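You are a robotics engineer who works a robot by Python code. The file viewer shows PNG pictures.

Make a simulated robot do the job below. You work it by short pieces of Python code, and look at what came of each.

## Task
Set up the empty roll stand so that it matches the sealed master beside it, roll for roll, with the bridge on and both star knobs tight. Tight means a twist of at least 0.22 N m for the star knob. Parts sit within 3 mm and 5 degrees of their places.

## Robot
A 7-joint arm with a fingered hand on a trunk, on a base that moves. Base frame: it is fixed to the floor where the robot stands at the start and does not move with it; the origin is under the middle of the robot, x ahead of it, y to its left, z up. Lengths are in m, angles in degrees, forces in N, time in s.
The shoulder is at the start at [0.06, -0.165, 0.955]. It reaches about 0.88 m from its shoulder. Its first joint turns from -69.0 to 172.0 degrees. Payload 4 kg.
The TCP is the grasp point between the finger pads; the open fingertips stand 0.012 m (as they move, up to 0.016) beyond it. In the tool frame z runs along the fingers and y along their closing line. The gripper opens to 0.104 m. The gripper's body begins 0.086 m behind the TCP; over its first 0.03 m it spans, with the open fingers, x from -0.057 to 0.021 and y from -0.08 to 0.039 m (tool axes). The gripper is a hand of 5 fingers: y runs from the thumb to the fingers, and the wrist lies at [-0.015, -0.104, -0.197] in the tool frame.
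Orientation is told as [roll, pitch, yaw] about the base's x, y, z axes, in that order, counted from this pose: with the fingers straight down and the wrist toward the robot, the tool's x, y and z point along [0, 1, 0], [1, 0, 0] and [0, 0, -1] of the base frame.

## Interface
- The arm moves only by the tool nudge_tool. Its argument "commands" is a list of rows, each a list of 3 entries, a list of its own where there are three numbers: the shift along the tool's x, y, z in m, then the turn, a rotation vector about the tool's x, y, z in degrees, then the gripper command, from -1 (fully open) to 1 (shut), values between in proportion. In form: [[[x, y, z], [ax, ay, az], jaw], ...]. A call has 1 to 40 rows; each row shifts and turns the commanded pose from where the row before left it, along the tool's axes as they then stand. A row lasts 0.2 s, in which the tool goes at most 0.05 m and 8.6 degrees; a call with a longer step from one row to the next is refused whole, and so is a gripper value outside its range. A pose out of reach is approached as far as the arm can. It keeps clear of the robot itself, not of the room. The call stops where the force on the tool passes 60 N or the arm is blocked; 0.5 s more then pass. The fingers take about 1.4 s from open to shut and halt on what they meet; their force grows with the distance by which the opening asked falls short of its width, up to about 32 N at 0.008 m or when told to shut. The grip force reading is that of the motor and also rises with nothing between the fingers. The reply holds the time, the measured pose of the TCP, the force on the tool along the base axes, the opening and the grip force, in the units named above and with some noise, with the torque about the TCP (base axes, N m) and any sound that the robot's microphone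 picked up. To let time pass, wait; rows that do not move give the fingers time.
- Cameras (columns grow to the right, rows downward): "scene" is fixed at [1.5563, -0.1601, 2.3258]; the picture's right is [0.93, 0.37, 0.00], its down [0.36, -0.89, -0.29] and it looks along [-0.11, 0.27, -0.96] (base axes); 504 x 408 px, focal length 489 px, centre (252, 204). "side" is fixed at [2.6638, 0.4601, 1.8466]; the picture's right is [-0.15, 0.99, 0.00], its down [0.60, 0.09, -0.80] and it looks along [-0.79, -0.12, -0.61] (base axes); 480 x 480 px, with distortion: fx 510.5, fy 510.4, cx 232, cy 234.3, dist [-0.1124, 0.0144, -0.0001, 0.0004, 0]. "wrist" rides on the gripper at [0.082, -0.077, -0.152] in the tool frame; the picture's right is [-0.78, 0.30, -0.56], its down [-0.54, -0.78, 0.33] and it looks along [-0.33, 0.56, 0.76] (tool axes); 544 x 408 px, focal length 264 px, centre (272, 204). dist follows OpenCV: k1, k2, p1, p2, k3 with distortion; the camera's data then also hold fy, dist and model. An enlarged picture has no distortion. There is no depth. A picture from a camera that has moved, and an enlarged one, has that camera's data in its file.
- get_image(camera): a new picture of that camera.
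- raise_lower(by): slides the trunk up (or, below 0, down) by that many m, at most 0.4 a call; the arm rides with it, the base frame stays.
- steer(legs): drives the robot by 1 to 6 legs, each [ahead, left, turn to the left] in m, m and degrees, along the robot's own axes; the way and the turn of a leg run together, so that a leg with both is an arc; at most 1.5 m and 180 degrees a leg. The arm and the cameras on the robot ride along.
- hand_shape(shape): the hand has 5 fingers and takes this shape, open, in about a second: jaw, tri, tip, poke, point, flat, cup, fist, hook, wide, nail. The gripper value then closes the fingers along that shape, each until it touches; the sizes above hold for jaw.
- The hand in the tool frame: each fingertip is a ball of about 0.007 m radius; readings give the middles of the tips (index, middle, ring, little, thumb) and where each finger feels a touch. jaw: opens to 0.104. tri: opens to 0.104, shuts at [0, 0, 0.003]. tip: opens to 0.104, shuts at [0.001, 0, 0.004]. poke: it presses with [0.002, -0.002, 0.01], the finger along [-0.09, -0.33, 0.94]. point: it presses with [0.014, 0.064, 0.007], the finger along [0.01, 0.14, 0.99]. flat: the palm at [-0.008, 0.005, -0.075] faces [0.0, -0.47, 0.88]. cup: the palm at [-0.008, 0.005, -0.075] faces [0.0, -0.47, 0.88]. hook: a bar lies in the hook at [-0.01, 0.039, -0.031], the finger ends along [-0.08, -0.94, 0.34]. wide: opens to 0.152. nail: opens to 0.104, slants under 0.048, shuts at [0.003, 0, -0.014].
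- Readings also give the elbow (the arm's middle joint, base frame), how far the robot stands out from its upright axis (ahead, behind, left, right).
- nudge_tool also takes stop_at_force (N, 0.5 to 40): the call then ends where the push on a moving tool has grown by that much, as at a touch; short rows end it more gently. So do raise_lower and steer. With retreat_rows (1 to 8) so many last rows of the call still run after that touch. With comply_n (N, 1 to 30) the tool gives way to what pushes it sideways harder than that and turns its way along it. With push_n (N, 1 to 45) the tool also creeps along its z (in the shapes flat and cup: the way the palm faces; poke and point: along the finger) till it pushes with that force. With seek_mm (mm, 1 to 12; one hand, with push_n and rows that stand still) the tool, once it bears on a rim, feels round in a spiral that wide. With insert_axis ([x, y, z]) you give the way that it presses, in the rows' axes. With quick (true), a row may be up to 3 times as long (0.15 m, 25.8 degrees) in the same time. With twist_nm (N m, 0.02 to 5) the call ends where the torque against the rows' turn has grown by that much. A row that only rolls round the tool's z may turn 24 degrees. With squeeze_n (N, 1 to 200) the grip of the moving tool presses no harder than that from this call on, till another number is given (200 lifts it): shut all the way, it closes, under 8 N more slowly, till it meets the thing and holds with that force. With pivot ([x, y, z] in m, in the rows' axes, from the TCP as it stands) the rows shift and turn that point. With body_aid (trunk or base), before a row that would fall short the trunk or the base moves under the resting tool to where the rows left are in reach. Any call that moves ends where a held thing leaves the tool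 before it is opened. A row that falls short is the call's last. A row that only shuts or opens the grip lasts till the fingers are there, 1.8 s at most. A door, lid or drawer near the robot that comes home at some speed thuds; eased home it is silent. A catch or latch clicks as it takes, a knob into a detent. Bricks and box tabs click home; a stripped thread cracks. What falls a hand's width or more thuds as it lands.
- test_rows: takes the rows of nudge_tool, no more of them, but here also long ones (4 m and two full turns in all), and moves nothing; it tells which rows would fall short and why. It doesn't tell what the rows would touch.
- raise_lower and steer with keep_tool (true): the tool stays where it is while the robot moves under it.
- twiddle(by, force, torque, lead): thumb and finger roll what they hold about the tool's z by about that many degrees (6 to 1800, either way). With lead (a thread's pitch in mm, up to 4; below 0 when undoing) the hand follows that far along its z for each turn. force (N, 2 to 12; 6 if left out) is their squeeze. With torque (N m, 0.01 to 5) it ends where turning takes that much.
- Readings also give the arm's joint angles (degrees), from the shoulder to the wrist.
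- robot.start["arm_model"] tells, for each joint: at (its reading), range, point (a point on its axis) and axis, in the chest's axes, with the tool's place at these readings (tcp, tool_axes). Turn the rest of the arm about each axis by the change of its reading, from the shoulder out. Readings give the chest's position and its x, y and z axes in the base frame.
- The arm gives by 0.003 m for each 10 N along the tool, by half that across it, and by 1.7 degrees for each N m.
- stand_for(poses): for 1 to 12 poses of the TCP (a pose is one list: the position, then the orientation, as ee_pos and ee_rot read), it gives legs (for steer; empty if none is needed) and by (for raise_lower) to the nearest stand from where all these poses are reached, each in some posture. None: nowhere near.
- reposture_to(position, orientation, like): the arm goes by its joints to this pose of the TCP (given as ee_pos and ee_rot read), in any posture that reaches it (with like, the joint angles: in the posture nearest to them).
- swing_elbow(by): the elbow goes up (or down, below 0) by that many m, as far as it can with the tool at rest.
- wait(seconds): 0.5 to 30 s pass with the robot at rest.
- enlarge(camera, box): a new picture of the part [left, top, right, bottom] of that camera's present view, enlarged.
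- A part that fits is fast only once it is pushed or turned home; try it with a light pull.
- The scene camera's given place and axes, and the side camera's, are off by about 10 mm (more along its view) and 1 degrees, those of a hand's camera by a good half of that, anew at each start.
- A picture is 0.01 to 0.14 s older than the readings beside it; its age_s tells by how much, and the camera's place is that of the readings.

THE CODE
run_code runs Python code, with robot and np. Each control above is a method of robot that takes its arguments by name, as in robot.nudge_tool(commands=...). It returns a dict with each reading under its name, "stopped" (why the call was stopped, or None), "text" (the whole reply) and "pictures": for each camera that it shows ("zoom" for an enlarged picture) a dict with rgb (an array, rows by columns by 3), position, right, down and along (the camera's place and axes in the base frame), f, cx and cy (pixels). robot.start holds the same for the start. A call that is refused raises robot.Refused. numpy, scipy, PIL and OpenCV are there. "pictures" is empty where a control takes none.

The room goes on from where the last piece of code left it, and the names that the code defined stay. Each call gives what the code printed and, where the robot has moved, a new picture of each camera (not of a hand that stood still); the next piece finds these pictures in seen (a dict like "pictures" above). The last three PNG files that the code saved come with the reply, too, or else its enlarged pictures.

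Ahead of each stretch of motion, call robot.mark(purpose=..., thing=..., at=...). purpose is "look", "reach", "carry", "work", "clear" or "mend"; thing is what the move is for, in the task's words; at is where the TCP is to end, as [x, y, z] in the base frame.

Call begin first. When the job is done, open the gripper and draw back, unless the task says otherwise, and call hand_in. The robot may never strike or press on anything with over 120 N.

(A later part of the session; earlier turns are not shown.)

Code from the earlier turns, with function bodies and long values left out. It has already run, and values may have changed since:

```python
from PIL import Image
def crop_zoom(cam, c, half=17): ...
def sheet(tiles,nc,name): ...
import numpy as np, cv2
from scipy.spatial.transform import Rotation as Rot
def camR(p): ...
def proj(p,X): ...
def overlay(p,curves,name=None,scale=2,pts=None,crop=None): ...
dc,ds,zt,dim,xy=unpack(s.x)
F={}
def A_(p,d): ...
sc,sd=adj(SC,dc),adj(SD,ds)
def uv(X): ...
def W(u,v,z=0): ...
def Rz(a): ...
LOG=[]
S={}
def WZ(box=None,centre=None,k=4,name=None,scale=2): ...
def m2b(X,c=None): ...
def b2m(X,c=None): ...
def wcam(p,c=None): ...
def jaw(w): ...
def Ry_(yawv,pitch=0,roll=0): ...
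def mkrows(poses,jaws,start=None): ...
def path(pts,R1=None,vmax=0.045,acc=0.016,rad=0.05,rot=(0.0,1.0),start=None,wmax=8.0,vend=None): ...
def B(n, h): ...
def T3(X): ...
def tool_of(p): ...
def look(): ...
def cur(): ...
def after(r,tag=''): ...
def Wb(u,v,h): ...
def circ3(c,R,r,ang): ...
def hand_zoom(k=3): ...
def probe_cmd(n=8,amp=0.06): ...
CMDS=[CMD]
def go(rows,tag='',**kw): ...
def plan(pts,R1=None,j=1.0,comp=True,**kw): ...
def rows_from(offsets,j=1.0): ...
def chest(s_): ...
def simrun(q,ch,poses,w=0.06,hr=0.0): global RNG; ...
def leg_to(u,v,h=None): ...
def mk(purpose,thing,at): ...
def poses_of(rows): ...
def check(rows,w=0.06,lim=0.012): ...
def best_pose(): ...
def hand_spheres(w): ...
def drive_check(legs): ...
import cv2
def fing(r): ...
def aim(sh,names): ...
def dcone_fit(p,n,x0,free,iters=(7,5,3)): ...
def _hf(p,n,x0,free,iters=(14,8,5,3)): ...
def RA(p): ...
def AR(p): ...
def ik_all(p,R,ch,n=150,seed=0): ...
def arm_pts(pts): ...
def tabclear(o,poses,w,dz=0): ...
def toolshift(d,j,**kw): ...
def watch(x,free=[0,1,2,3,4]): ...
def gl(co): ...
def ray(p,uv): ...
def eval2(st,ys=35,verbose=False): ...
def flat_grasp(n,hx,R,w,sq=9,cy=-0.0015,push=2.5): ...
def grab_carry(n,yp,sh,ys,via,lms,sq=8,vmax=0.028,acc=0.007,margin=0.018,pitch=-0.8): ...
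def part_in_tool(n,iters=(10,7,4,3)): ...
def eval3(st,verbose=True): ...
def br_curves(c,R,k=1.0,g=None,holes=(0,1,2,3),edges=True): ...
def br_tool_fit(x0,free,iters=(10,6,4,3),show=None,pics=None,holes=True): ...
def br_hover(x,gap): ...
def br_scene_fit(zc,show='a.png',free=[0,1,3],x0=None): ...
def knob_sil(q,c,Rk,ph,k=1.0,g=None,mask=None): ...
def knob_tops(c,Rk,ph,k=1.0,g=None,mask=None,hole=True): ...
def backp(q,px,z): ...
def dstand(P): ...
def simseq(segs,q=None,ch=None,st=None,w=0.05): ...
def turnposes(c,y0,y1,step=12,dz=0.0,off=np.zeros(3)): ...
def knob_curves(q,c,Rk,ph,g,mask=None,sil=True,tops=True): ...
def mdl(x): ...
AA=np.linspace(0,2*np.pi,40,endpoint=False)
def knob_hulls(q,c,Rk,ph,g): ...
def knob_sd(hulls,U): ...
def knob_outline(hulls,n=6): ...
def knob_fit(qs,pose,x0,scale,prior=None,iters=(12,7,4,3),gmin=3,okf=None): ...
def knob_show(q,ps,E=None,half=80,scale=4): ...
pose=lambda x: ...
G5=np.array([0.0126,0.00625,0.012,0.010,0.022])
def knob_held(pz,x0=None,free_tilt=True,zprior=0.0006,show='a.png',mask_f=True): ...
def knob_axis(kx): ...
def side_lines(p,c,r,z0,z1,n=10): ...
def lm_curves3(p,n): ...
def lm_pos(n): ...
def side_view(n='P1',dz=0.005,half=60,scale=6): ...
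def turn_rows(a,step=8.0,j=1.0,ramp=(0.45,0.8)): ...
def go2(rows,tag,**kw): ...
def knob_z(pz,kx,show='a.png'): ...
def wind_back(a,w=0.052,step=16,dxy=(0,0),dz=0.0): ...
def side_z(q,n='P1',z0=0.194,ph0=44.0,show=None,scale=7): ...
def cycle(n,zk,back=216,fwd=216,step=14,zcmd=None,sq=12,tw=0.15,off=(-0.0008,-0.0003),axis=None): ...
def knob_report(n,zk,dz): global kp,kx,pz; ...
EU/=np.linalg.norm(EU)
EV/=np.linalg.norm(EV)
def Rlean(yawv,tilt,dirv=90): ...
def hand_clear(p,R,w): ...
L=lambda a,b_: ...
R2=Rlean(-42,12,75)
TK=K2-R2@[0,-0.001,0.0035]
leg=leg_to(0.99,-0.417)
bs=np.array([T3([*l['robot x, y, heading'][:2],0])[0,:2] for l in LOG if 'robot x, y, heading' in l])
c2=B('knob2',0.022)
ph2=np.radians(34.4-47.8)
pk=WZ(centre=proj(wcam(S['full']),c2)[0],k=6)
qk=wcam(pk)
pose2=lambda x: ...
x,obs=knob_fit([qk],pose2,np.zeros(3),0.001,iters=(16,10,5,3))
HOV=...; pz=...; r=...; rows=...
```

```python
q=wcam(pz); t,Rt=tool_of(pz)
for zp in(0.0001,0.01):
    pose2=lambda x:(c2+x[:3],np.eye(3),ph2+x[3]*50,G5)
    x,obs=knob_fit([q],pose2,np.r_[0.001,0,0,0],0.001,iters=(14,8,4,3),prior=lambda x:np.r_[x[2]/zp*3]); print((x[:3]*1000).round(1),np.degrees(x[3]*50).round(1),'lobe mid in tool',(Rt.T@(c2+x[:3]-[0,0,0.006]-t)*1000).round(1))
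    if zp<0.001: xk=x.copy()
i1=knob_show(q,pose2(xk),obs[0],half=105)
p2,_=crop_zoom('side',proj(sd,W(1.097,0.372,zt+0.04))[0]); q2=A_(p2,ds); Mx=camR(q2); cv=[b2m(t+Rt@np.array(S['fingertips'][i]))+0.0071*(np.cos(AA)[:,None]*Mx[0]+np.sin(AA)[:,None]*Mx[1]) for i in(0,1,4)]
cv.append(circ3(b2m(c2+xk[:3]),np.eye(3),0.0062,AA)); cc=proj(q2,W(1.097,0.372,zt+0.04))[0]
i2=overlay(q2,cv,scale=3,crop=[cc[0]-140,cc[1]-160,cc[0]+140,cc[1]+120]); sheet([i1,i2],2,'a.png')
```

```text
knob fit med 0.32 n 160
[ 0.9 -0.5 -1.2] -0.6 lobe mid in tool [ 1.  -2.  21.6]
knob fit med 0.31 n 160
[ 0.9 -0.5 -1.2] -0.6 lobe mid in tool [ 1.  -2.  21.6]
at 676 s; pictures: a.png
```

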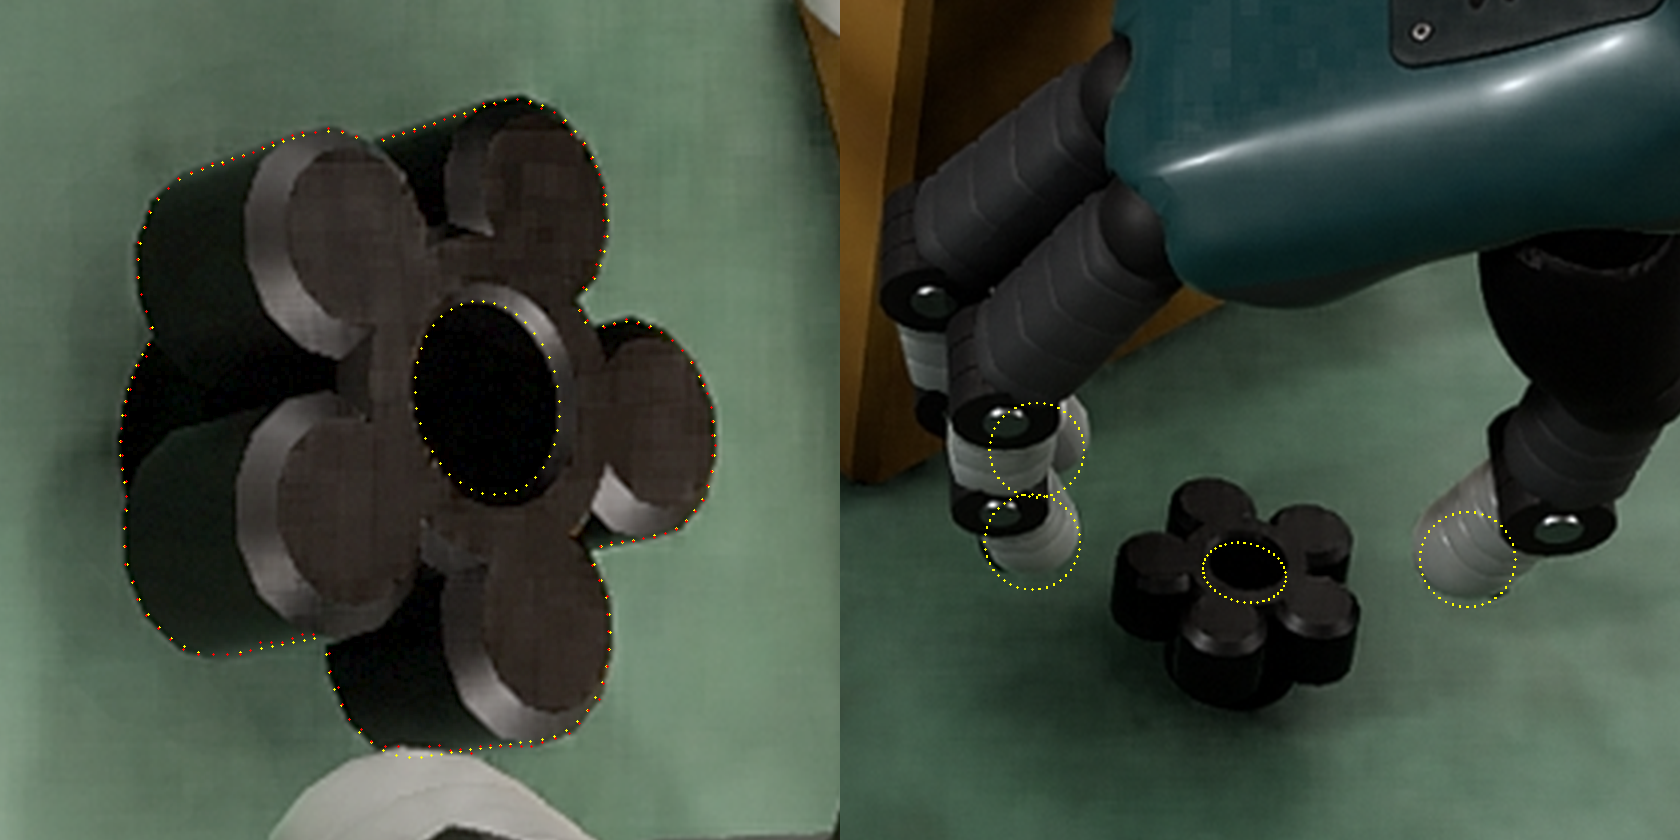

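```python
t,Rt=best_pose(); tgt=c2+xk[:3]-[0,0,0.006]-Rt@np.array([0.0005,-0.0013,0.004]); print(((tgt-t)*1000).round(1),hand_clear(tgt,Rt,0.044))
rows=plan([tgt],Rt,j=lambda n:list(np.linspace(jaw(0.048),jaw(0.044),n)),vmax=0.007,acc=0.004)
r=go(rows+[[[0,0,0],[0,0,0],1.0]]*3,'grasp',squeeze_n=10); fing(r)
tl=Rot.from_matrix(cur()[1].T@Ry_(-41.5)).as_rotvec(); print('upright knob in tool deg',np.degrees(tl).round(1))
pz=hand_zoom(3.2); kx,kp,im=knob_z(pz,np.r_[0.0015,-0.001,-0.002,tl[0]/50,tl[1]/50,np.radians(4)/50]); im.save('a.png')
```

```text
[ -2.3  -0.3 -17.2] (np.float64(9.9), 9)
grasp t=678.7 stop=None tcp=[1.0977 0.3732 0.0193] rpy=[-10.5  -5.5 -41.2] F=[-0.2, -0.6, 1.0] T=[0.01, -0.02, 0.02] w=0.024 g=7.9
     q [77.5, 41.3, -112.9, 41.4, 64.2, -77.9, 102.2] elbow [0.99 0.08 0.35] base [ 0.989 -0.422] 2.9 cz 1.2651 {'mean force': [-0.02, 0.01, 0.45], 'touch': [[0.006, 0.014, 0.0041], [-0.0053, 0.0128, 0.0023], None, None, [-0.0004, -0.0184, 0.0027]]}
     true-cmd mm [-0.3 -1.3  1.9] deg [-0.03 -0.14  0.35]
      tips [[9.1, 17.7, 3.9], [-9.1, 14.9, 3.9], [-0.4, -22.4, 3.0]] touch [[6.0, 14.0, 4.1], [-5.3, 12.8, 2.3], [-0.4, -18.4, 2.7]]
upright knob in tool deg [ 5.5 10.5 -0.2]
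knob fit med 0.28 n 113
knob top in tool mm [-0.7 -1.4 -2.4] tilt deg [4.2 8.8] phase 2.7
   knob top uvz [1.0986 0.3717 0.0216] tilt [1.7 1.3] lobe yawv 33.0
at 679 s; pictures: scene, wrist, side, a.png
```

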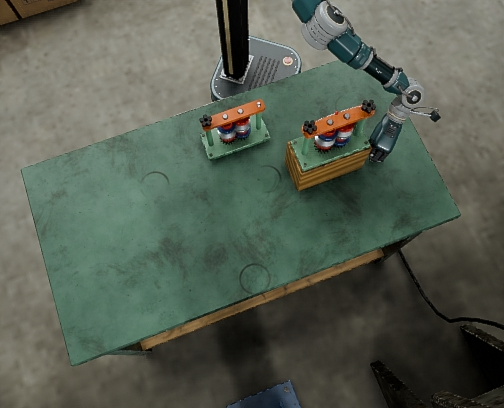

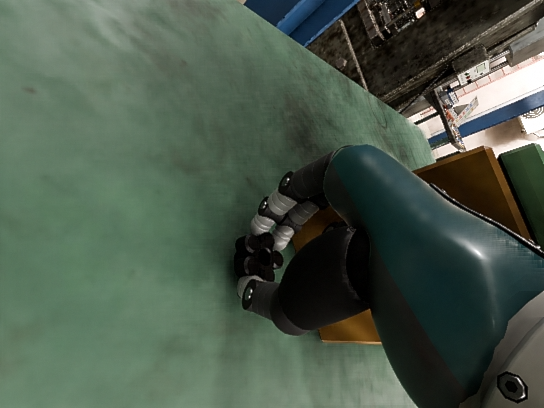

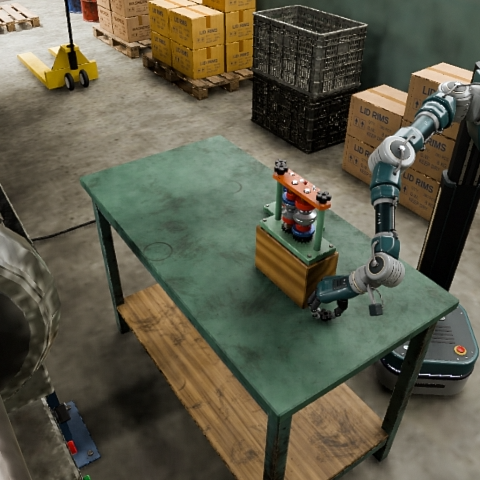

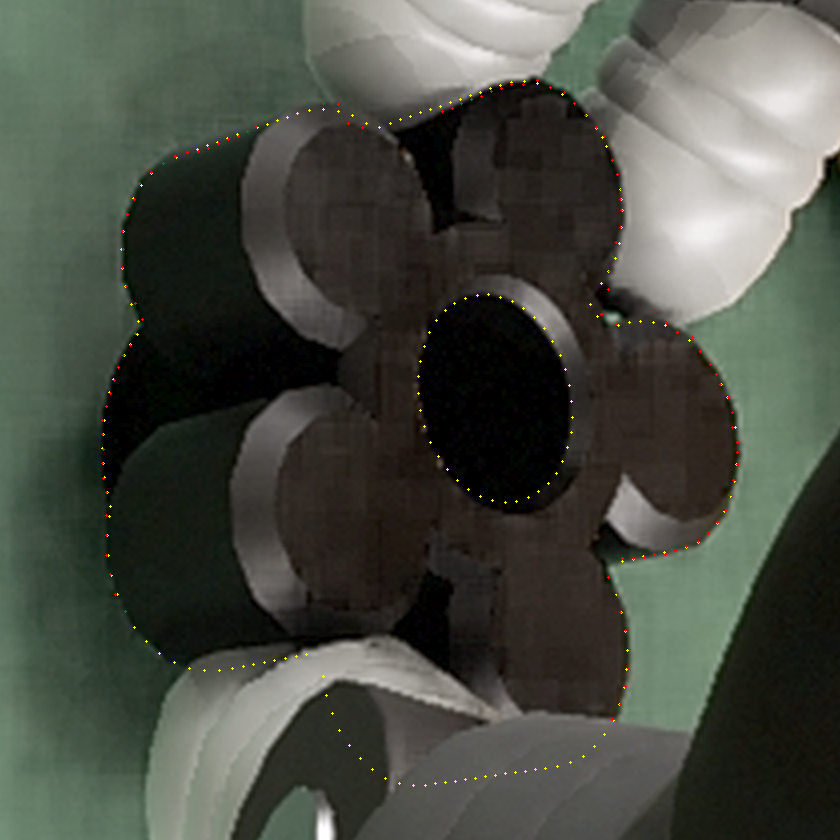

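```python
c,Rc=CMDS[0]; Rk_tool=Rot.from_rotvec([kx[3]*50,kx[4]*50,0]).as_matrix()
Rheld=lambda yv,Rk=None:Ry_(yv)@(Rk_tool if Rk is None else Rk).T
lift=rows_from([[0,0,0.002],[0,0,0.006]]); st=(c+[0,0,0.006],Rc); mid=Wb(1.12,0.15,0.245)
ps=path([Wb(1.115,0.365,0.07),Wb(1.135,0.24,0.20),mid],Rheld(35),start=st,rad=0.1,rot=(0.3,1.0),vmax=0.022,acc=0.005,wmax=5)
rows=lift+mkrows(ps,[1.0]*len(ps),start=st); ok,res=check(rows,0.025); print([hand_clear(p,Q,0.025)[0] for p,Q in ps])
q1,_,_=simrun(S['joint angles'],chest(S),poses_of(rows),0.025); ch0=chest(S); b0=T3([*S['robot x, y, heading'][:2],0])[0,:2]
def turnR(c,R0_,a,step=8,off=np.zeros(3)):
    n=int(np.ceil(abs(a)/step)); return [(c-Rz(-a*k/n)@R0_@off,Rz(-a*k/n)@R0_) for k in range(1,n+1)]
for bu in(0.66,0.72):
  for y0 in (150,175):
    d=Wb(bu,-0.42,0)-Wb(b0[0],b0[1],0); d[2]=0; ch=(ch0[0]+d,ch0[1]); st2=(ps[-1][0]+d,ps[-1][1]); print(bu,y0,T3(st2[0]))
    simseq([('carry',[B('P2',0.24),B('P2',0.2)],Rheld(y0),dict(rad=0.05,rot=(0.,0.9),vmax=0.02,wmax=5)),
      ('t1',lambda st:turnR(B('P2',0.19),st[1],y0+20),None,0),('back',lambda st:turnposes(B('P2',0.186),-20,185),None,0),('t',lambda st:turnposes(B('P2',0.186),185,-31),None,0)],q=q1,ch=ch,st=st2,w=0.048)
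```

```text
sim [ 114.   86. -111.  129.   53.  -77.   60.] [0.74 0.04 0.43] {'armM': 0.085, 'armS': 0.213, 'handM': 0.012, 'handS': 0.304, 'err': 0.0, 'tab': 0.166, 'dq': 7.581}
26 rows: every row is in reach
[np.float64(13.4), np.float64(16.8), np.float64(21.2), np.float64(25.7), np.float64(29.6), np.float64(32.9), np.float64(34.6), np.float64(36.9), np.float64(41.3), np.float64(46.8), np.float64(53.4), np.float64(60.5), np.float64(64.7), np.float64(68.8), np.float64(73.4), np.float64(78.4), np.float64(84.0), np.float64(90.4), np.float64(97.6), np.float64(106.2), np.float64(115.3), np.float64(122.8), np.float64(128.3), np.float64(131.5)]
0.66 150 [[0.7915 0.1519 0.2483]]
   carry 24 [ 110.   80. -117.   89.  136.  -78. -102.] [0.44 0.06 0.44] {'armM': 0.103, 'armS': 0.182, 'handM': 0.096, 'handS': 0.021, 'err': 0.0, 'tab': 0.343, 'dq': 8.466}
   t1 22 [ 105.   66. -114.  119.   59. -107.  118.] [0.52 0.09 0.45] {'armM': 0.116, 'armS': 0.163, 'handM': 0.098, 'handS': 0.011, 'err': 0.0, 'tab': 0.342, 'dq': 14.652}
   back 18 [ 103.   65. -115.   79.  129.  -99. -123.] [0.53 0.09 0.45] {'armM': 0.033, 'armS': 0.168, 'handM': 0.025, 'handS': 0.009, 'err': 0.0, 'tab': 0.346, 'dq': 19.277}
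   t 18 [ 105.   70. -113.  120.   62. -104.  130.] [0.5  0.08 0.45] {'armM': 0.041, 'armS': 0.168, 'handM': 0.033, 'handS': 0.009, 'err': 0.0, 'tab': 0.346, 'dq': 20.299}
0.66 175 [[0.7915 0.1519 0.2483]]
   carry 29 [ 107.   71. -117.   80.  137.  -93. -122.] [0.49 0.08 0.45] {'armM': 0.056, 'armS': 0.191, 'handM': 0.048, 'handS': 0.021, 'err': 0.0, 'tab': 0.343, 'dq': 8.452}
   t1 25 [ 105.   67. -114.  119.   59. -107.  118.] [0.52 0.09 0.45] {'armM': 0.066, 'armS': 0.163, 'handM': 0.058, 'handS': 0.011, 'err': 0.0, 'tab': 0.342, 'dq': 14.836}
   back 18 [ 103.   65. -114.   79.  129.  -99. -123.] [0.53 0.09 0.45] {'armM': 0.033, 'armS': 0.168, 'handM': 0.025, 'handS': 0.009, 'err': 0.0, 'tab': 0.346, 'dq': 19.291}
   t 18 [ 105.   70. -113.  120.   62. -104.  130.] [0.5  0.08 0.45] {'armM': 0.041, 'armS': 0.168, 'handM': 0.033, 'handS': 0.009, 'err': 0.0, 'tab': 0.346, 'dq': 20.314}
0.72 150 [[0.8515 0.1519 0.2483]]
   carry 25 [ 115.   89. -119.   92.  132.  -84. -104.] [0.46 0.03 0.42] {'armM': 0.103, 'armS': 0.176, 'handM': 0.096, 'handS': 0.021, 'err': 0.0, 'tab': 0.33, 'dq': 8.438}
   t1 22 [ 109.   78. -117.  126.   54. -107.  113.] [0.51 0.07 0.44] {'armM': 0.116, 'armS': 0.159, 'handM': 0.098, 'handS': 0.011, 'err': 0.0, 'tab': 0.323, 'dq': 13.91}
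   back 18 [ 109.   74. -119.   85.  126. -101. -125.] [0.54 0.07 0.45] {'armM': 0.033, 'armS': 0.164, 'handM': 0.025, 'handS': 0.009, 'err': 0.0, 'tab': 0.327, 'dq': 18.165}
   t 18 [ 108.   81. -116.  126.   58. -104.  124.] [0.5  0.06 0.43] {'armM': 0.041, 'armS': 0.164, 'handM': 0.033, 'handS': 0.009, 'err': 0.0, 'tab': 0.328, 'dq': 19.356}
0.72 175 [[0.8515 0.1519 0.2483]]
   carry 30 [ 111.   80. -119.   84.  134.  -97. -124.] [0.5  0.06 0.44] {'armM': 0.056, 'armS': 0.187, 'handM': 0.048, 'handS': 0.021, 'err': 0.0, 'tab': 0.333, 'dq': 8.409}
   t1 25 [ 107.   78. -116.  126.   54. -107.  113.] [0.51 0.07 0.44] {'armM': 0.066, 'armS': 0.16, 'handM': 0.058, 'handS': 0.011, 'err': 0.0, 'tab': 0.325, 'dq': 14.167}
   back 18 [ 108.   74. -118.   85.  126. -101. -125.] [0.53 0.07 0.44] {'armM': 0.033, 'armS': 0.164, 'handM': 0.025, 'handS': 0.009, 'err': 0.0, 'tab': 0.33, 'dq': 18.274}
   t 18 [ 107.   81. -114.  126.   57. -104.  124.] [0.5  0.06 0.43] {'armM': 0.041, 'armS': 0.164, 'handM': 0.033, 'handS': 0.009, 'err': 0.0, 'tab': 0.331, 'dq': 19.467}
at 679 s; pictures: scene, wrist, side
```

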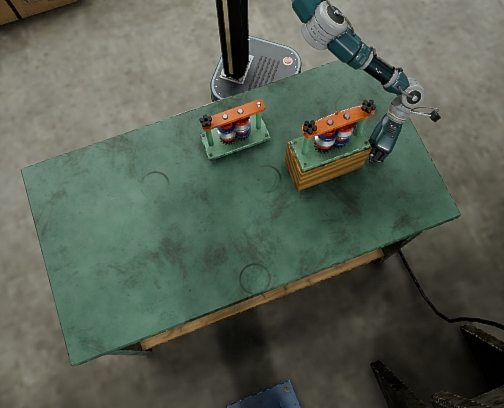

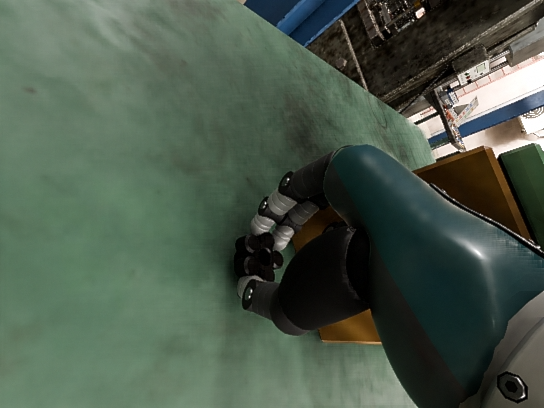

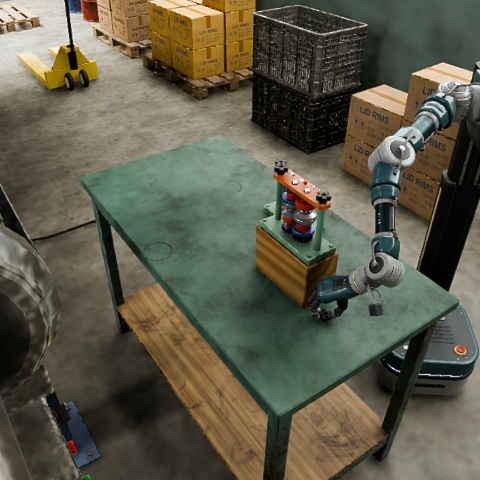

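```python
mk('carry','star knob',m2b(F['P2'])+[0,0,0.015])
r=go(rows,'lift'); fing(r); pz=hand_zoom(3.2); kx,kp,im=knob_z(pz,kx); im.save('a.png')
leg=leg_to(0.735,-0.42); print(leg); drive_check([leg])
```

```text
lift t=681.8 stop=stopped in row 13: the held thing left the tool; the commanded pose is now the measured one tcp=[1.1267 0.2881 0.152 ] rpy=[-10.3  -5.1 -25.6] F=[0.0, 1.0, 0.0] T=[-0.01, -0.02, 0.01] w=0.0057 g=0.1
     q [94.9, 57.4, -111.4, 84.8, 55.6, -93.5, 104.3] elbow [0.9  0.09 0.43] base [ 0.989 -0.422] 2.9 cz 1.2721 {'heard': 'thud', 'stopped in row 13': 'the held thing left the tool; the commanded pose is now the measured one'}
cmd-true mm [ 1.8 -0.5 -1.3] deg [ 0.02 -0.07 -0.29] rms 1.92 8
     true-cmd mm [-1.3  0.5 -0.6] deg [-0.07  0.14  0.29]
      tips [[8.7, 10.1, 5.0], [-9.3, 10.0, 4.4], [0.3, -12.7, 2.0]] touch [None, None, None]
knob fit med 0.86 n 40
knob top in tool mm [ 1.6 -3.3 -9.5] tilt deg [17.  23.1] phase -1.3
   knob top uvz [1.1319 0.286  0.1607] tilt [ -8.9 -14.7] lobe yawv 45.5
[-0.19184611432693294, -0.16061865639977863, 0.0]
min clearance master, stand; base centre to table [-0.012  0.114  0.453] end [ 0.735 -0.42 ] 2.9
at 682 s; pictures: scene, wrist, side, a.png
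```

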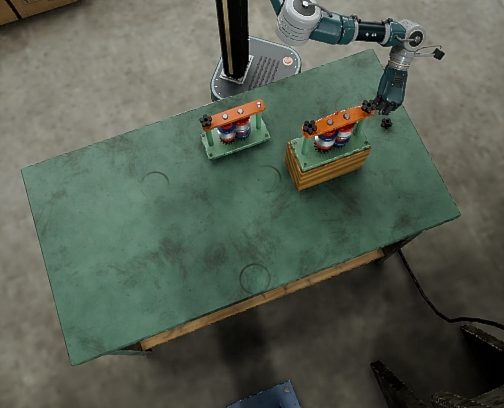

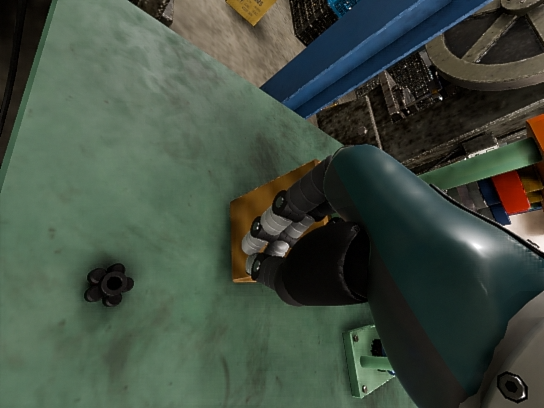

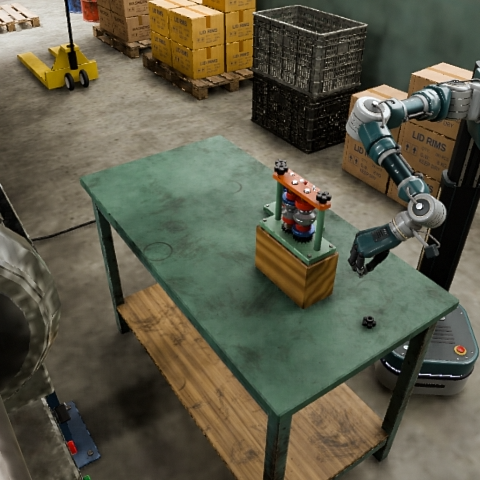

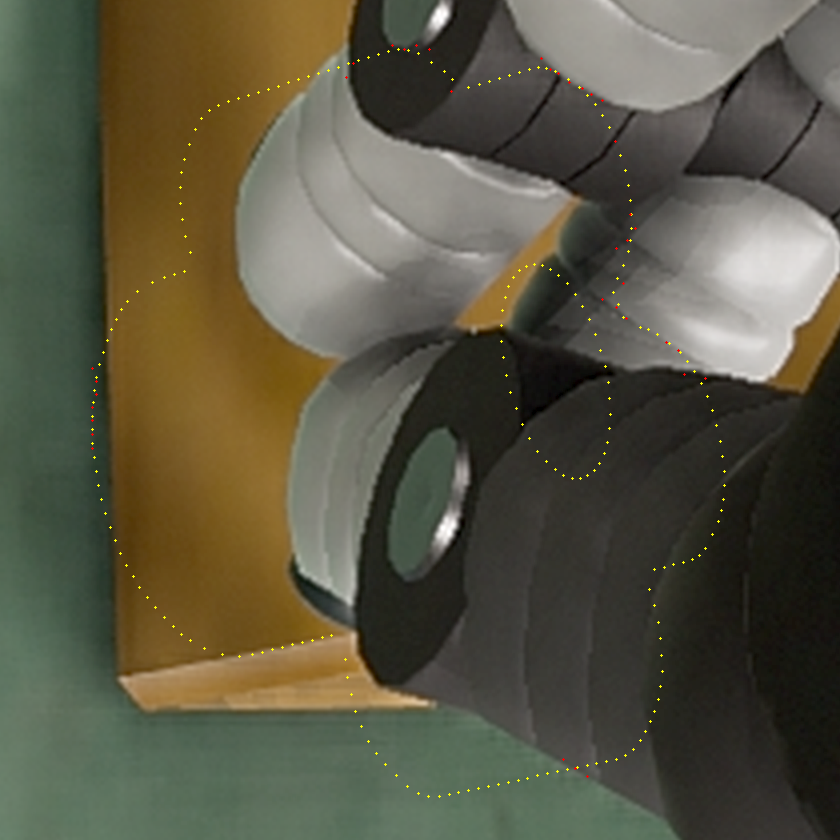

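```python
look(); qf=wcam(S['full']); X=backp(qf,(108,286),B('knob2',0.008)[2]); print(T3(X))
pk=WZ(centre=(108,286),k=6); qk=wcam(pk); FL=np.diag([1,-1,-1.]); c3=np.r_[X[:2],B('knob2',0)[2]]
best=None
for p0_ in np.radians(np.arange(0,72,18)):
    pose3=lambda x:(c3+np.r_[x[:2],0],FL,p0_+x[2]*50,G5)
    x,obs=knob_fit([qk],pose3,np.zeros(3),0.001,iters=(25,16,10,5,3)); e=np.mean(np.abs(knob_sd(knob_hulls(qk,*pose3(x)),obs[0])))/len(obs[0])
    if best is None or e<best[0]: best=(e,pose3(x),obs[0])
kp3=best[1]; lob=(-np.degrees(kp3[2])+47.8)%72; print('uv',T3(kp3[0]),'lobe yawv',lob)
i1=knob_show(qk,kp3,best[2],half=160,scale=2)
tiles=[i1]
for cam,q0,dd_ in(('scene',sc,dc),('side',sd,ds)):
    p2,_=crop_zoom(cam,proj(q0,b2m(kp3[0]))[0]); q2=A_(p2,dd_); tiles.append(knob_show(q2,(b2m(kp3[0]),FL,kp3[2],G5/0.987),half=80,scale=4))
sheet(tiles,3,'a.png')
print([l for l in LOG[-1].items() if l[0] in('heard',)], S['fingertips'])
```

```text
[[1.1813 0.2824 0.0081]]
knob fit med 0.91 n 286
knob fit med 0.67 n 79
knob fit med 0.66 n 91
knob fit med 0.89 n 286
uv [[1.1799 0.2835 0.    ]] lobe yawv 54.075456287848105
[('heard', 'thud')] [[0.0087, 0.0101, 0.005], [-0.0093, 0.01, 0.0044], [-0.0246, -0.0065, -0.0552], [-0.0361, -0.0087, -0.0624], [0.0003, -0.0127, 0.002]]
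at 682 s; pictures: a.png
```

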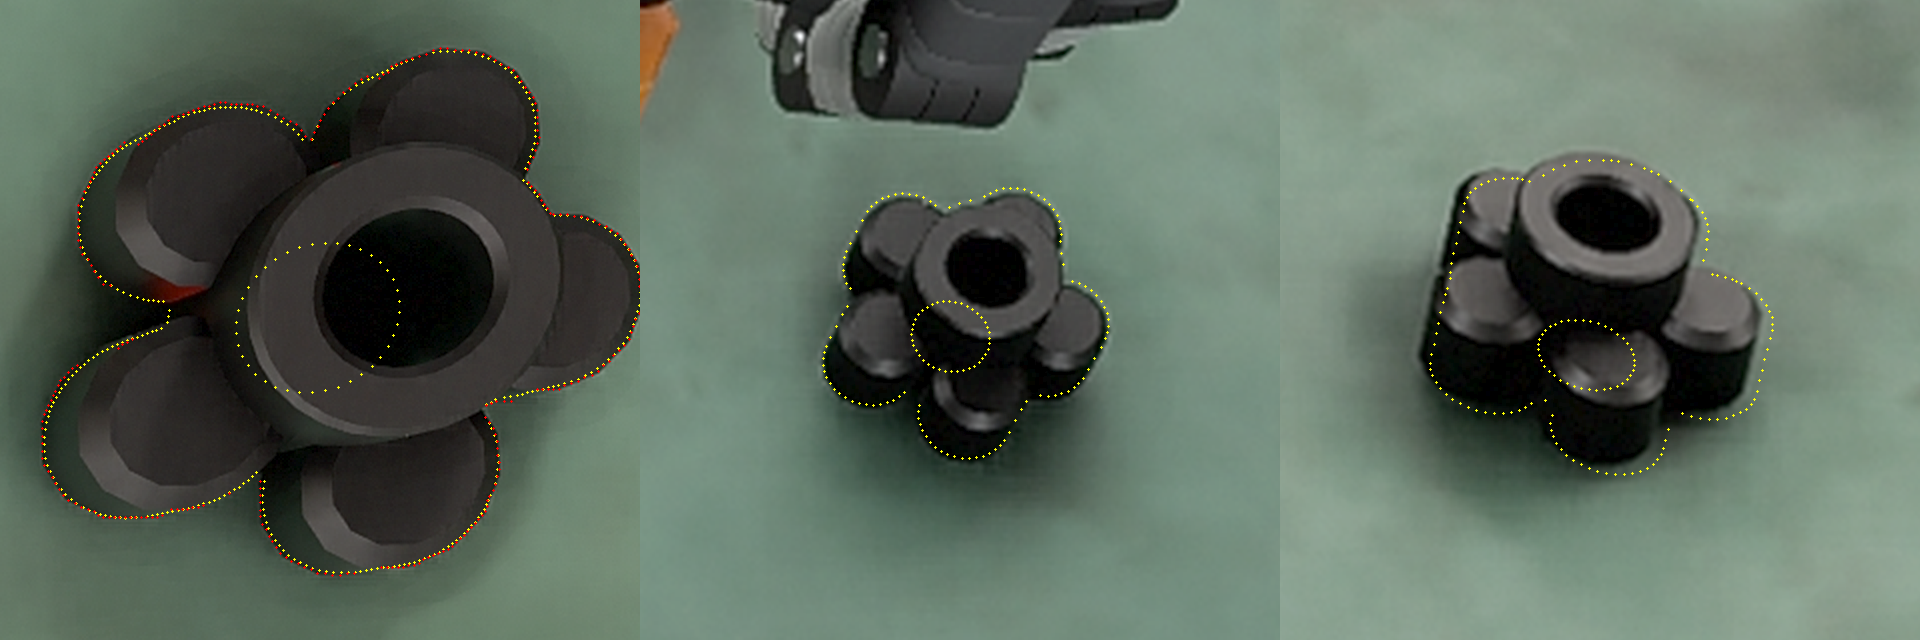

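```python
seen_=set()
for l in LOG:
    if l.get('shape') in('tip',) and 'fingertips' in l:
        k=(round(l['gripper_width']/0.006),l.get('touch') is not None)
        if k not in seen_: seen_.add(k); print(l['clock'],l['gripper_width'],l['grasp_force'],(np.array(l['fingertips'])*1000).round(1).tolist(),l.get('touch'))
KB=kp3[0].copy(); print(T3(KB))
def Rtilt(yv,a): # a>0: index side down (top leans toward tool +x)
    return Ry_(yv)@Rot.from_rotvec([0,-np.radians(a),0]).as_matrix()
print(np.round(-Rtilt(0,50)[:,2]@np.c_[EU,EV,[0,0,1]],2))
def hand_low(p,R,w):
    HS=hand_spheres(w); H=T3(p+HS[:,:3]@R.T); on=H[:,0]-HS[:,3]<1.27; z=np.where(on,H[:,2]-HS[:,3],9); z[[0,3,4,16]]=9; return round(z.min()*1000,1),int(z.argmin())
def arcposes(p0,p1,y0,y1,a0,a1,step=5.0):
    n=int(np.ceil(max(abs(a1-a0),abs(y1-y0))/step)); return [(p0+(p1-p0)*k/n,Rtilt(y0+(y1-y0)*k/n,a0+(a1-a0)*k/n)) for k in range(1,n+1)]
P0=KB+[0,0,0.012]
for y0,a0,y1,a1,P1_ in[(-36,52,-36,-38,P0),(-36,52,-20,-38,Wb(1.17,0.2,0.012)),(36,52,0,-38,Wb(1.17,0.2,0.012)),(0,-38,0,52,P0),(0,-38,0,52,Wb(1.17,0.2,0.012)),(-72,-38,-36,52,Wb(1.17,0.2,0.012)),(72,-38,36,52,Wb(1.17,0.2,0.012))]:
    print(y0,a0,y1,a1,T3(P1_)[0].round(2),'low',hand_low(P0,Rtilt(y0,a0),0.045),hand_low(P1_,Rtilt(y1,a1),0.045))
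    simseq([('reach',[P0+[0,0,0.06],P0],Rtilt(y0,a0),dict(rad=0.05,rot=(0,0.8))),('q1',lambda st:arcposes(P0,P1_,y0,y1,a0,a1),None,0),('back',lambda st:arcposes(P1_,P1_,y1,y1,a1,a0),None,0),('q2',lambda st:arcposes(P1_,P1_,y1,y1,a0,a1),None,0)],w=0.045)
```

```text
228.2 0.0956 0.0 [[0.1, 57.6, 2.6], [-9.4, -4.5, -43.9], [-24.5, -7.1, -56.1], [-35.0, -9.0, -61.9], [-0.2, -58.3, 2.1]] None
230.3 0.0511 0.0 [[-0.1, 29.4, 3.8], [-8.5, -3.7, -48.4], [-24.5, -7.1, -56.1], [-37.0, -8.5, -62.5], [-0.1, -36.5, 2.5]] None
233.2 0.0298 3.5 [[-0.3, 19.9, 3.3], [-9.3, -2.6, -53.9], [-25.8, -6.8, -61.8], [-36.3, -7.9, -67.8], [0.2, -27.0, 3.0]] [[0.0016, 0.0195, 0.0085], None, None, None, [0.0011, -0.021, 0.0027]]
235.5 0.0166 0.0 [[0.7, 13.3, 4.5], [-8.4, -4.4, -46.7], [-25.4, -7.1, -55.6], [-37.1, -8.0, -61.1], [0.0, -16.9, 2.5]] None
237.0 0.0476 0.0 [[-0.4, 30.5, 4.0], [-8.4, -4.4, -46.7], [-25.4, -7.1, -55.6], [-37.1, -8.0, -61.1], [-0.2, -32.5, 3.1]] None
246.5 0.0229 13.5 [[3.8, 2.2, -1.4], [-8.1, -3.5, -59.5], [-25.5, -5.6, -66.4], [-36.9, -5.0, -70.7], [1.1, -9.2, -1.3]] None
249.9 0.0 13.9 [[1.8, 3.0, 2.9], [-9.2, -3.7, -49.4], [-25.0, -7.1, -57.2], [-36.2, -8.0, -63.4], [-1.7, -8.0, 3.8]] None
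264.1 0.0605 0.0 [[0.2, 36.5, 3.9], [-9.0, -4.1, -46.5], [-24.6, -7.0, -55.2], [-36.2, -7.6, -61.8], [0.4, -37.7, 3.6]] None
283.2 0.0905 0.0 [[0.8, 57.7, 2.3], [-8.7, -3.9, -45.2], [-25.3, -7.3, -56.1], [-36.9, -7.9, -61.9], [0.6, -59.0, 0.8]] None
333.1 0.0994 0.0 [[0.1, 58.7, 1.8], [-9.3, -4.4, -42.9], [-25.0, -7.0, -56.7], [-36.4, -8.1, -62.8], [0.3, -59.5, 2.3]] None
[[1.1799 0.2835 0.    ]]
[0.77 0.   0.64]
-36 52 -36 -38 [1.18 0.28 0.01] low (np.float64(2.9), 1) (np.float64(8.0), 9)
   reach 9 [  68.   17.  -89.   13.   45. -102.   67.] [1.12 0.01 0.3 ] {'armM': 0.123, 'armS': 0.232, 'handM': 0.048, 'handS': 0.311, 'err': 0.048, 'tab': 0.137, 'dq': 38.708}
   q1 18 [ 43.  60. -71.  91.  11. -67. 154.] [0.84 0.06 0.29] {'armM': 0.127, 'armS': 0.095, 'handM': 0.054, 'handS': 0.288, 'err': 0.038, 'tab': 0.118, 'dq': 13.747}
   back 18 [  68.   16.  -89.   12.   45. -102.   66.] [1.12 0.01 0.3 ] {'armM': 0.127, 'armS': 0.098, 'handM': 0.057, 'handS': 0.298, 'err': 0.048, 'tab': 0.129, 'dq': 13.666}
   q2 18 [ 58.  18. -51.   7.   4. -41. 125.] [1.09 0.   0.26] {'armM': 0.153, 'armS': 0.279, 'handM': 0.054, 'handS': 0.288, 'err': 0.152, 'tab': 0.062, 'dq': 10.737}
-36 52 -20 -38 [1.17 0.2  0.01] low (np.float64(2.9), 1) (np.float64(8.0), 9)
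   reach 9 [  68.   17.  -89.   13.   45. -102.   67.] [1.12 0.01 0.3 ] {'armM': 0.123, 'armS': 0.232, 'handM': 0.048, 'handS': 0.311, 'err': 0.048, 'tab': 0.137, 'dq': 38.708}
   q1 18 [ 42.  70. -81. 107.   3. -61. 158.] [0.8  0.05 0.33] {'armM': 0.146, 'armS': 0.103, 'handM': 0.082, 'handS': 0.244, 'err': 0.034, 'tab': 0.118, 'dq': 18.039}
   back 18 [  69.   22. -105.   39.   55. -107.   75.] [1.09 0.03 0.3 ] {'armM': 0.165, 'armS': 0.108, 'handM': 0.085, 'handS': 0.255, 'err': 0.0, 'tab': 0.105, 'dq': 8.478}
   q2 18 [ 54.  70. -95. 107.   3. -61. 162.] [0.81 0.06 0.34] {'armM': 0.164, 'armS': 0.114, 'handM': 0.084, 'handS': 0.244, 'err': 0.0, 'tab': 0.118, 'dq': 8.477}
36 52 0 -38 [1.17 0.2  0.01] low (np.float64(2.9), 1) (np.float64(8.0), 9)
   reach 12 [  83.   38. -131.   76.   33.  -75.   69.] [1.01 0.08 0.38] {'armM': 0.126, 'armS': 0.23, 'handM': 0.049, 'handS': 0.312, 'err': 0.0, 'tab': 0.105, 'dq': 4.315}
   q1 18 [  61.   75. -104.  103.   -5.  -37.  158.] [0.79 0.06 0.37] {'armM': 0.127, 'armS': 0.108, 'handM': 0.06, 'handS': 0.192, 'err': 0.0, 'tab': 0.118, 'dq': 11.185}
   back 18 [  76.   29. -120.   63.   55. -100.   79.] [1.06 0.06 0.34] {'armM': 0.151, 'armS': 0.118, 'handM': 0.068, 'handS': 0.206, 'err': 0.0, 'tab': 0.105, 'dq': 9.754}
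   q2 18 [  61.   75. -105.  103.   -5.  -37.  158.] [0.79 0.06 0.37] {'armM': 0.151, 'armS': 0.109, 'handM': 0.066, 'handS': 0.192, 'err': 0.0, 'tab': 0.118, 'dq': 9.764}
0 -38 0 52 [1.18 0.28 0.01] low (np.float64(8.0), 9) (np.float64(2.9), 1)
   reach 10 [  64.   71. -104.   86.    3.  -24.  151.] [0.82 0.07 0.36] {'armM': 0.067, 'armS': 0.109, 'handM': 0.024, 'handS': 0.2, 'err': 0.0, 'tab': 0.118, 'dq': 15.331}
   q1 18 [  75.   20. -129.   35.   64.  -85.   64.] [1.1  0.03 0.33] {'armM': 0.069, 'armS': 0.123, 'handM': 0.03, 'handS': 0.213, 'err': 0.0, 'tab': 0.105, 'dq': 10.159}
   back 18 [  65.   70. -105.   86.    3.  -24.  152.] [0.82 0.07 0.37] {'armM': 0.067, 'armS': 0.111, 'handM': 0.024, 'handS': 0.2, 'err': 0.0, 'tab': 0.118, 'dq': 10.345}
   q2 18 [  76.   20. -131.   35.   66.  -85.   64.] [1.11 0.03 0.33] {'armM': 0.069, 'armS': 0.125, 'handM': 0.03, 'handS': 0.213, 'err': 0.0, 'tab': 0.105, 'dq': 10.218}
0 -38 0 52 [1.17 0.2  0.01] low (np.float64(8.0), 9) (np.float64(2.9), 1)
   reach 10 [  64.   71. -104.   86.    3.  -24.  151.] [0.82 0.07 0.36] {'armM': 0.067, 'armS': 0.109, 'handM': 0.024, 'handS': 0.2, 'err': 0.0, 'tab': 0.118, 'dq': 15.331}
   q1 18 [  80.   27. -128.   63.   61.  -96.   81.] [1.08 0.05 0.36] {'armM': 0.073, 'armS': 0.122, 'handM': 0.032, 'handS': 0.212, 'err': 0.0, 'tab': 0.105, 'dq': 9.7}
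   back 18 [  68.   74. -113.  103.   -6.  -37.  161.] [0.8  0.07 0.38] {'armM': 0.151, 'armS': 0.113, 'handM': 0.066, 'handS': 0.192, 'err': 0.0, 'tab': 0.118, 'dq': 9.66}
   q2 18 [  80.   27. -128.   63.   62.  -96.   81.] [1.08 0.05 0.36] {'armM': 0.151, 'armS': 0.124, 'handM': 0.068, 'handS': 0.206, 'err': 0.0, 'tab': 0.105, 'dq': 9.66}
-72 -38 -36 52 [1.17 0.2  0.01] low (np.float64(8.0), 9) (np.float64(2.9), 1)
   reach 11 [ 43.  42. -59.  75.  11. -98. 165.] [0.94 0.04 0.24] {'armM': 0.124, 'armS': 0.12, 'handM': 0.045, 'handS': 0.307, 'err': 0.0, 'tab': 0.118, 'dq': 24.647}
   q1 18 [  66.   11.  -98.   10.   55. -107.   69.] [ 1.14 -0.01  0.29] {'armM': 0.144, 'armS': 0.121, 'handM': 0.073, 'handS': 0.331, 'err': 0.007, 'tab': 0.11, 'dq': 14.448}
   back 18 [ 41.  63. -77. 106.   7. -79. 163.] [0.83 0.05 0.3 ] {'armM': 0.159, 'armS': 0.095, 'handM': 0.087, 'handS': 0.288, 'err': 0.0, 'tab': 0.118, 'dq': 14.469}
   q2 18 [  67.   12. -105.   12.   62. -107.   71.] [ 1.13 -0.01  0.29] {'armM': 0.16, 'armS': 0.097, 'handM': 0.087, 'handS': 0.292, 'err': 0.007, 'tab': 0.11, 'dq': 14.47}
72 -38 36 52 [1.17 0.2  0.01] low (np.float64(8.0), 9) (np.float64(2.9), 1)
   reach 16 [ 59.  45. -78.  17. 147. -75. -58.] [0.95 0.07 0.3 ] {'armM': -0.044, 'armS': 0.137, 'handM': -0.05, 'handS': 0.245, 'err': 0.015, 'tab': 0.128, 'dq': 20.572}
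   q1 18 [  71.   45. -112.   92.   21.  -92.   67.] [0.97 0.08 0.33] {'armM': -0.044, 'armS': 0.117, 'handM': -0.05, 'handS': 0.229, 'err': 0.0, 'tab': 0.105, 'dq': 23.72}
   back 18 [ 38.  75. -72.  85. 140. -12. -17.] [0.77 0.05 0.34] {'armM': 0.051, 'armS': 0.073, 'handM': 0.036, 'handS': 0.154, 'err': 0.0, 'tab': 0.118, 'dq': 48.058}
   q2 18 [  72.   44. -113.   92.   21.  -92.   68.] [0.97 0.08 0.34] {'armM': 0.059, 'armS': 0.092, 'handM': 0.042, 'handS': 0.164, 'err': 0.003, 'tab': 0.105, 'dq': 38.609}
at 682 s; pictures: none, as the robot has not moved
```

```python
dirv=lambda yv:Ry_(yv)[:,1]
PIN=np.array([0.0,-0.0018,0.0032])   # pinch point in the tool frame, shape tip
RA=Rtilt(36,52); PP=KB+0.0052*dirv(-54)+[0,0,0.0085]; TA_=PP-RA@PIN
mk('mend','star knob',TA_)
r=robot.hand_shape(shape='tip'); after(r,'shape'); CMDS[0]=probe_cmd()
rows=plan([TA_+[0,0,0.075],TA_+[0,0,0.014]],RA,j=lambda n:list(np.interp(np.arange(n),[0,n*0.6],[jaw(0.095),jaw(0.05)])),comp=False,rad=0.05,rot=(0.0,0.8),vmax=0.03,acc=0.01,wmax=7)
ok,res=check(rows,0.06); print([hand_low(p,Q,0.05)[0] for p,Q in poses_of(rows)])
if ok and res['handM']>0.02:
    r=go(rows,'reach'); fing(r); pz=hand_zoom(3.2); Image.fromarray(pz['rgb']).resize((1088,816),Image.LANCZOS).save('a.png')
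```

```text
shape t=683.1 stop=None tcp=[1.127  0.2881 0.1517] rpy=[-10.4  -5.  -25.6] F=[-0.2, -0.5, 0.4] T=[0.01, 0.03, -0.01] w=0.0919 g=0.1
     q [95.0, 57.4, -111.4, 84.9, 55.6, -93.5, 104.3] elbow [0.9  0.09 0.44] base [ 0.989 -0.422] 2.9 cz 1.2713 
cmd-true mm [ 1.5 -1.4 -1.2] deg [-0.39 -0.07 -0.24] rms 1.08 8
sim [  84.   40. -131.   77.   33.  -75.   68.] [1.   0.08 0.38] {'armM': 0.125, 'armS': 0.23, 'handM': 0.048, 'handS': 0.311, 'err': 0.0, 'tab': 0.118, 'dq': 3.846}
14 rows: every row is in reach
[np.float64(147.7), np.float64(136.8), np.float64(127.8), np.float64(119.7), np.float64(112.0), np.float64(104.6), np.float64(97.1), np.float64(89.2), np.float64(78.8), np.float64(66.9), np.float64(52.3), np.float64(34.0), np.float64(21.6), np.float64(15.6)]
reach t=687.0 stop=None tcp=[1.1785 0.2865 0.0264] rpy=[-51.7  -0.2  36.1] F=[0.5, 0.1, -0.2] T=[-0.04, -0.04, 0.0] w=0.0495 g=0.1
     q [82.8, 42.6, -124.5, 79.8, 29.9, -77.9, 64.4] elbow [0.99 0.08 0.37] base [ 0.989 -0.422] 2.9 cz 1.2595 
     true-cmd mm [-0.2 -0.7  1.1] deg [ 0.29 -0.2   0.17]
      tips [[-0.5, 32.0, 3.9], [-8.3, -4.8, -47.1], [0.3, -33.3, 3.0]] touch [None, None, None]
at 687 s; pictures: scene, wrist, side, a.png
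```

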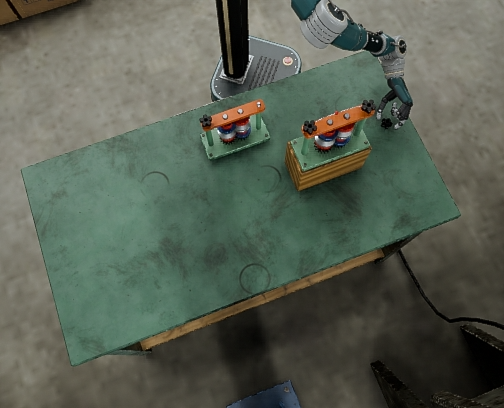

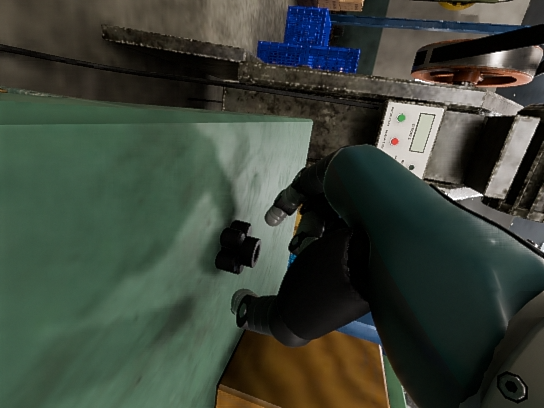

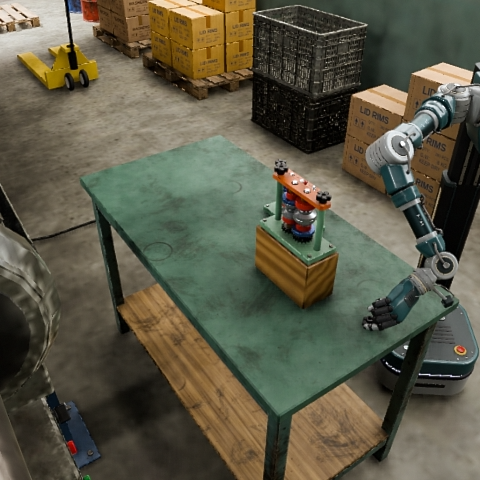

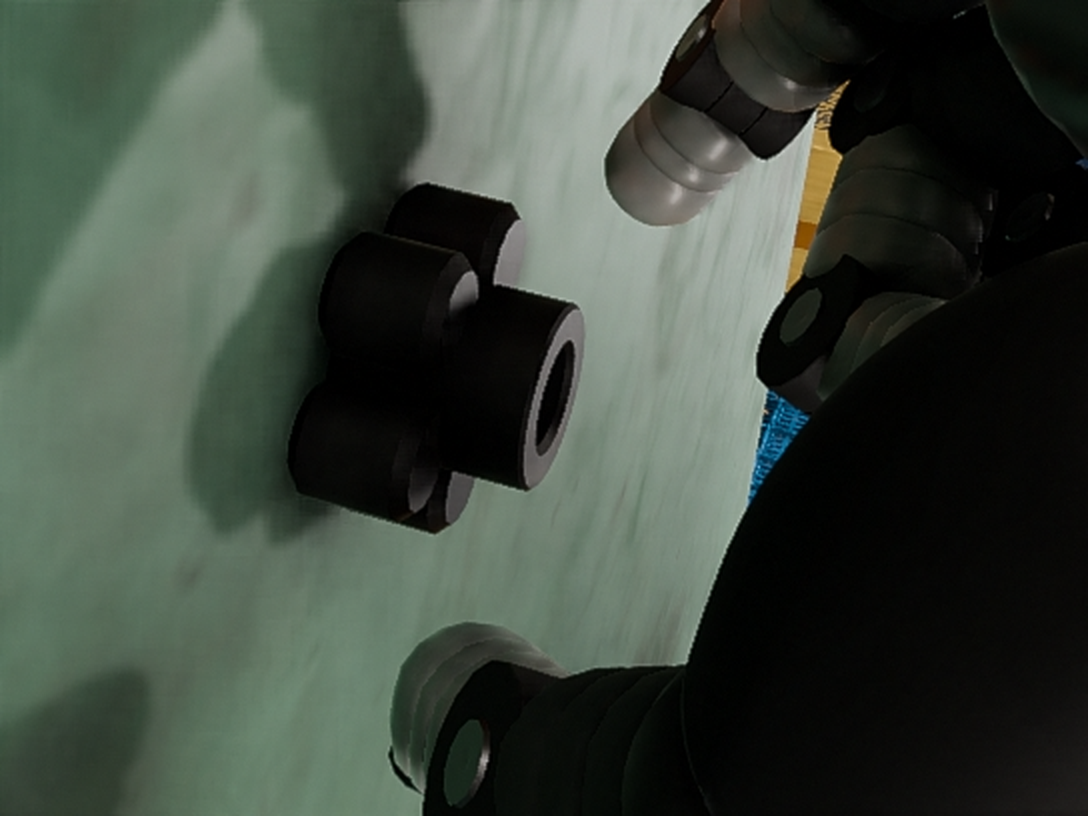

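```python
q=wcam(pz); t,Rt=tool_of(pz)
pose3=lambda x:(KB+x[:3],FL,kp3[2]+x[3]*50,G5)
x,obs=knob_fit([q],pose3,np.zeros(4),0.001,iters=(14,8,4,3)); xk=x.copy(); md=dirv(-54); yd=dirv(36)
print('knob - model: along m, y, z mm',np.round([x[:3]@md*1000,x[:3]@yd*1000,x[2]*1000],1),np.degrees(x[3]*50).round(1))
i1=knob_show(q,pose3(x),obs[0],half=105,scale=3)
def tips_view(cam,kpose,idx=(0,4),half=105,scale=3):
    t,Rt=cur(); q0,dd_=(sc,dc) if cam=='scene' else (sd,ds); cM=b2m(kpose[0]); p2,_=crop_zoom(cam,proj(q0,cM)[0]); q2=A_(p2,dd_); Mx=camR(q2)
    cv=[b2m(t+Rt@np.array(S['fingertips'][i]))+0.0071*(np.cos(AA)[:,None]*Mx[0]+np.sin(AA)[:,None]*Mx[1]) for i in idx]
    P,_=knob_outline(knob_hulls(q2,cM,kpose[1],kpose[2],G5/0.987)); cc=proj(q2,cM)[0]
    return overlay(q2,cv,scale=scale,pts=P,crop=[cc[0]-half,cc[1]-half,cc[0]+half,cc[1]+half])
sheet([i1,tips_view('scene',pose3(x*0)),tips_view('side',pose3(x*0))],3,'a.png')
for i in(0,4):
    d=t+Rt@np.array(S['fingertips'][i])-KB; print('ball - knob: m,y,z',np.round([d@md*1000,d@yd*1000,d[2]*1000],1))
```

```text
knob fit med 0.39 n 164
knob - model: along m, y, z mm [1.7 1.1 0.3] 0.5
ball - knob: m,y,z [ 6.2 33.6 24.1]
ball - knob: m,y,z [  5.2 -31.7  23.8]
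at 687 s; pictures: a.png
```

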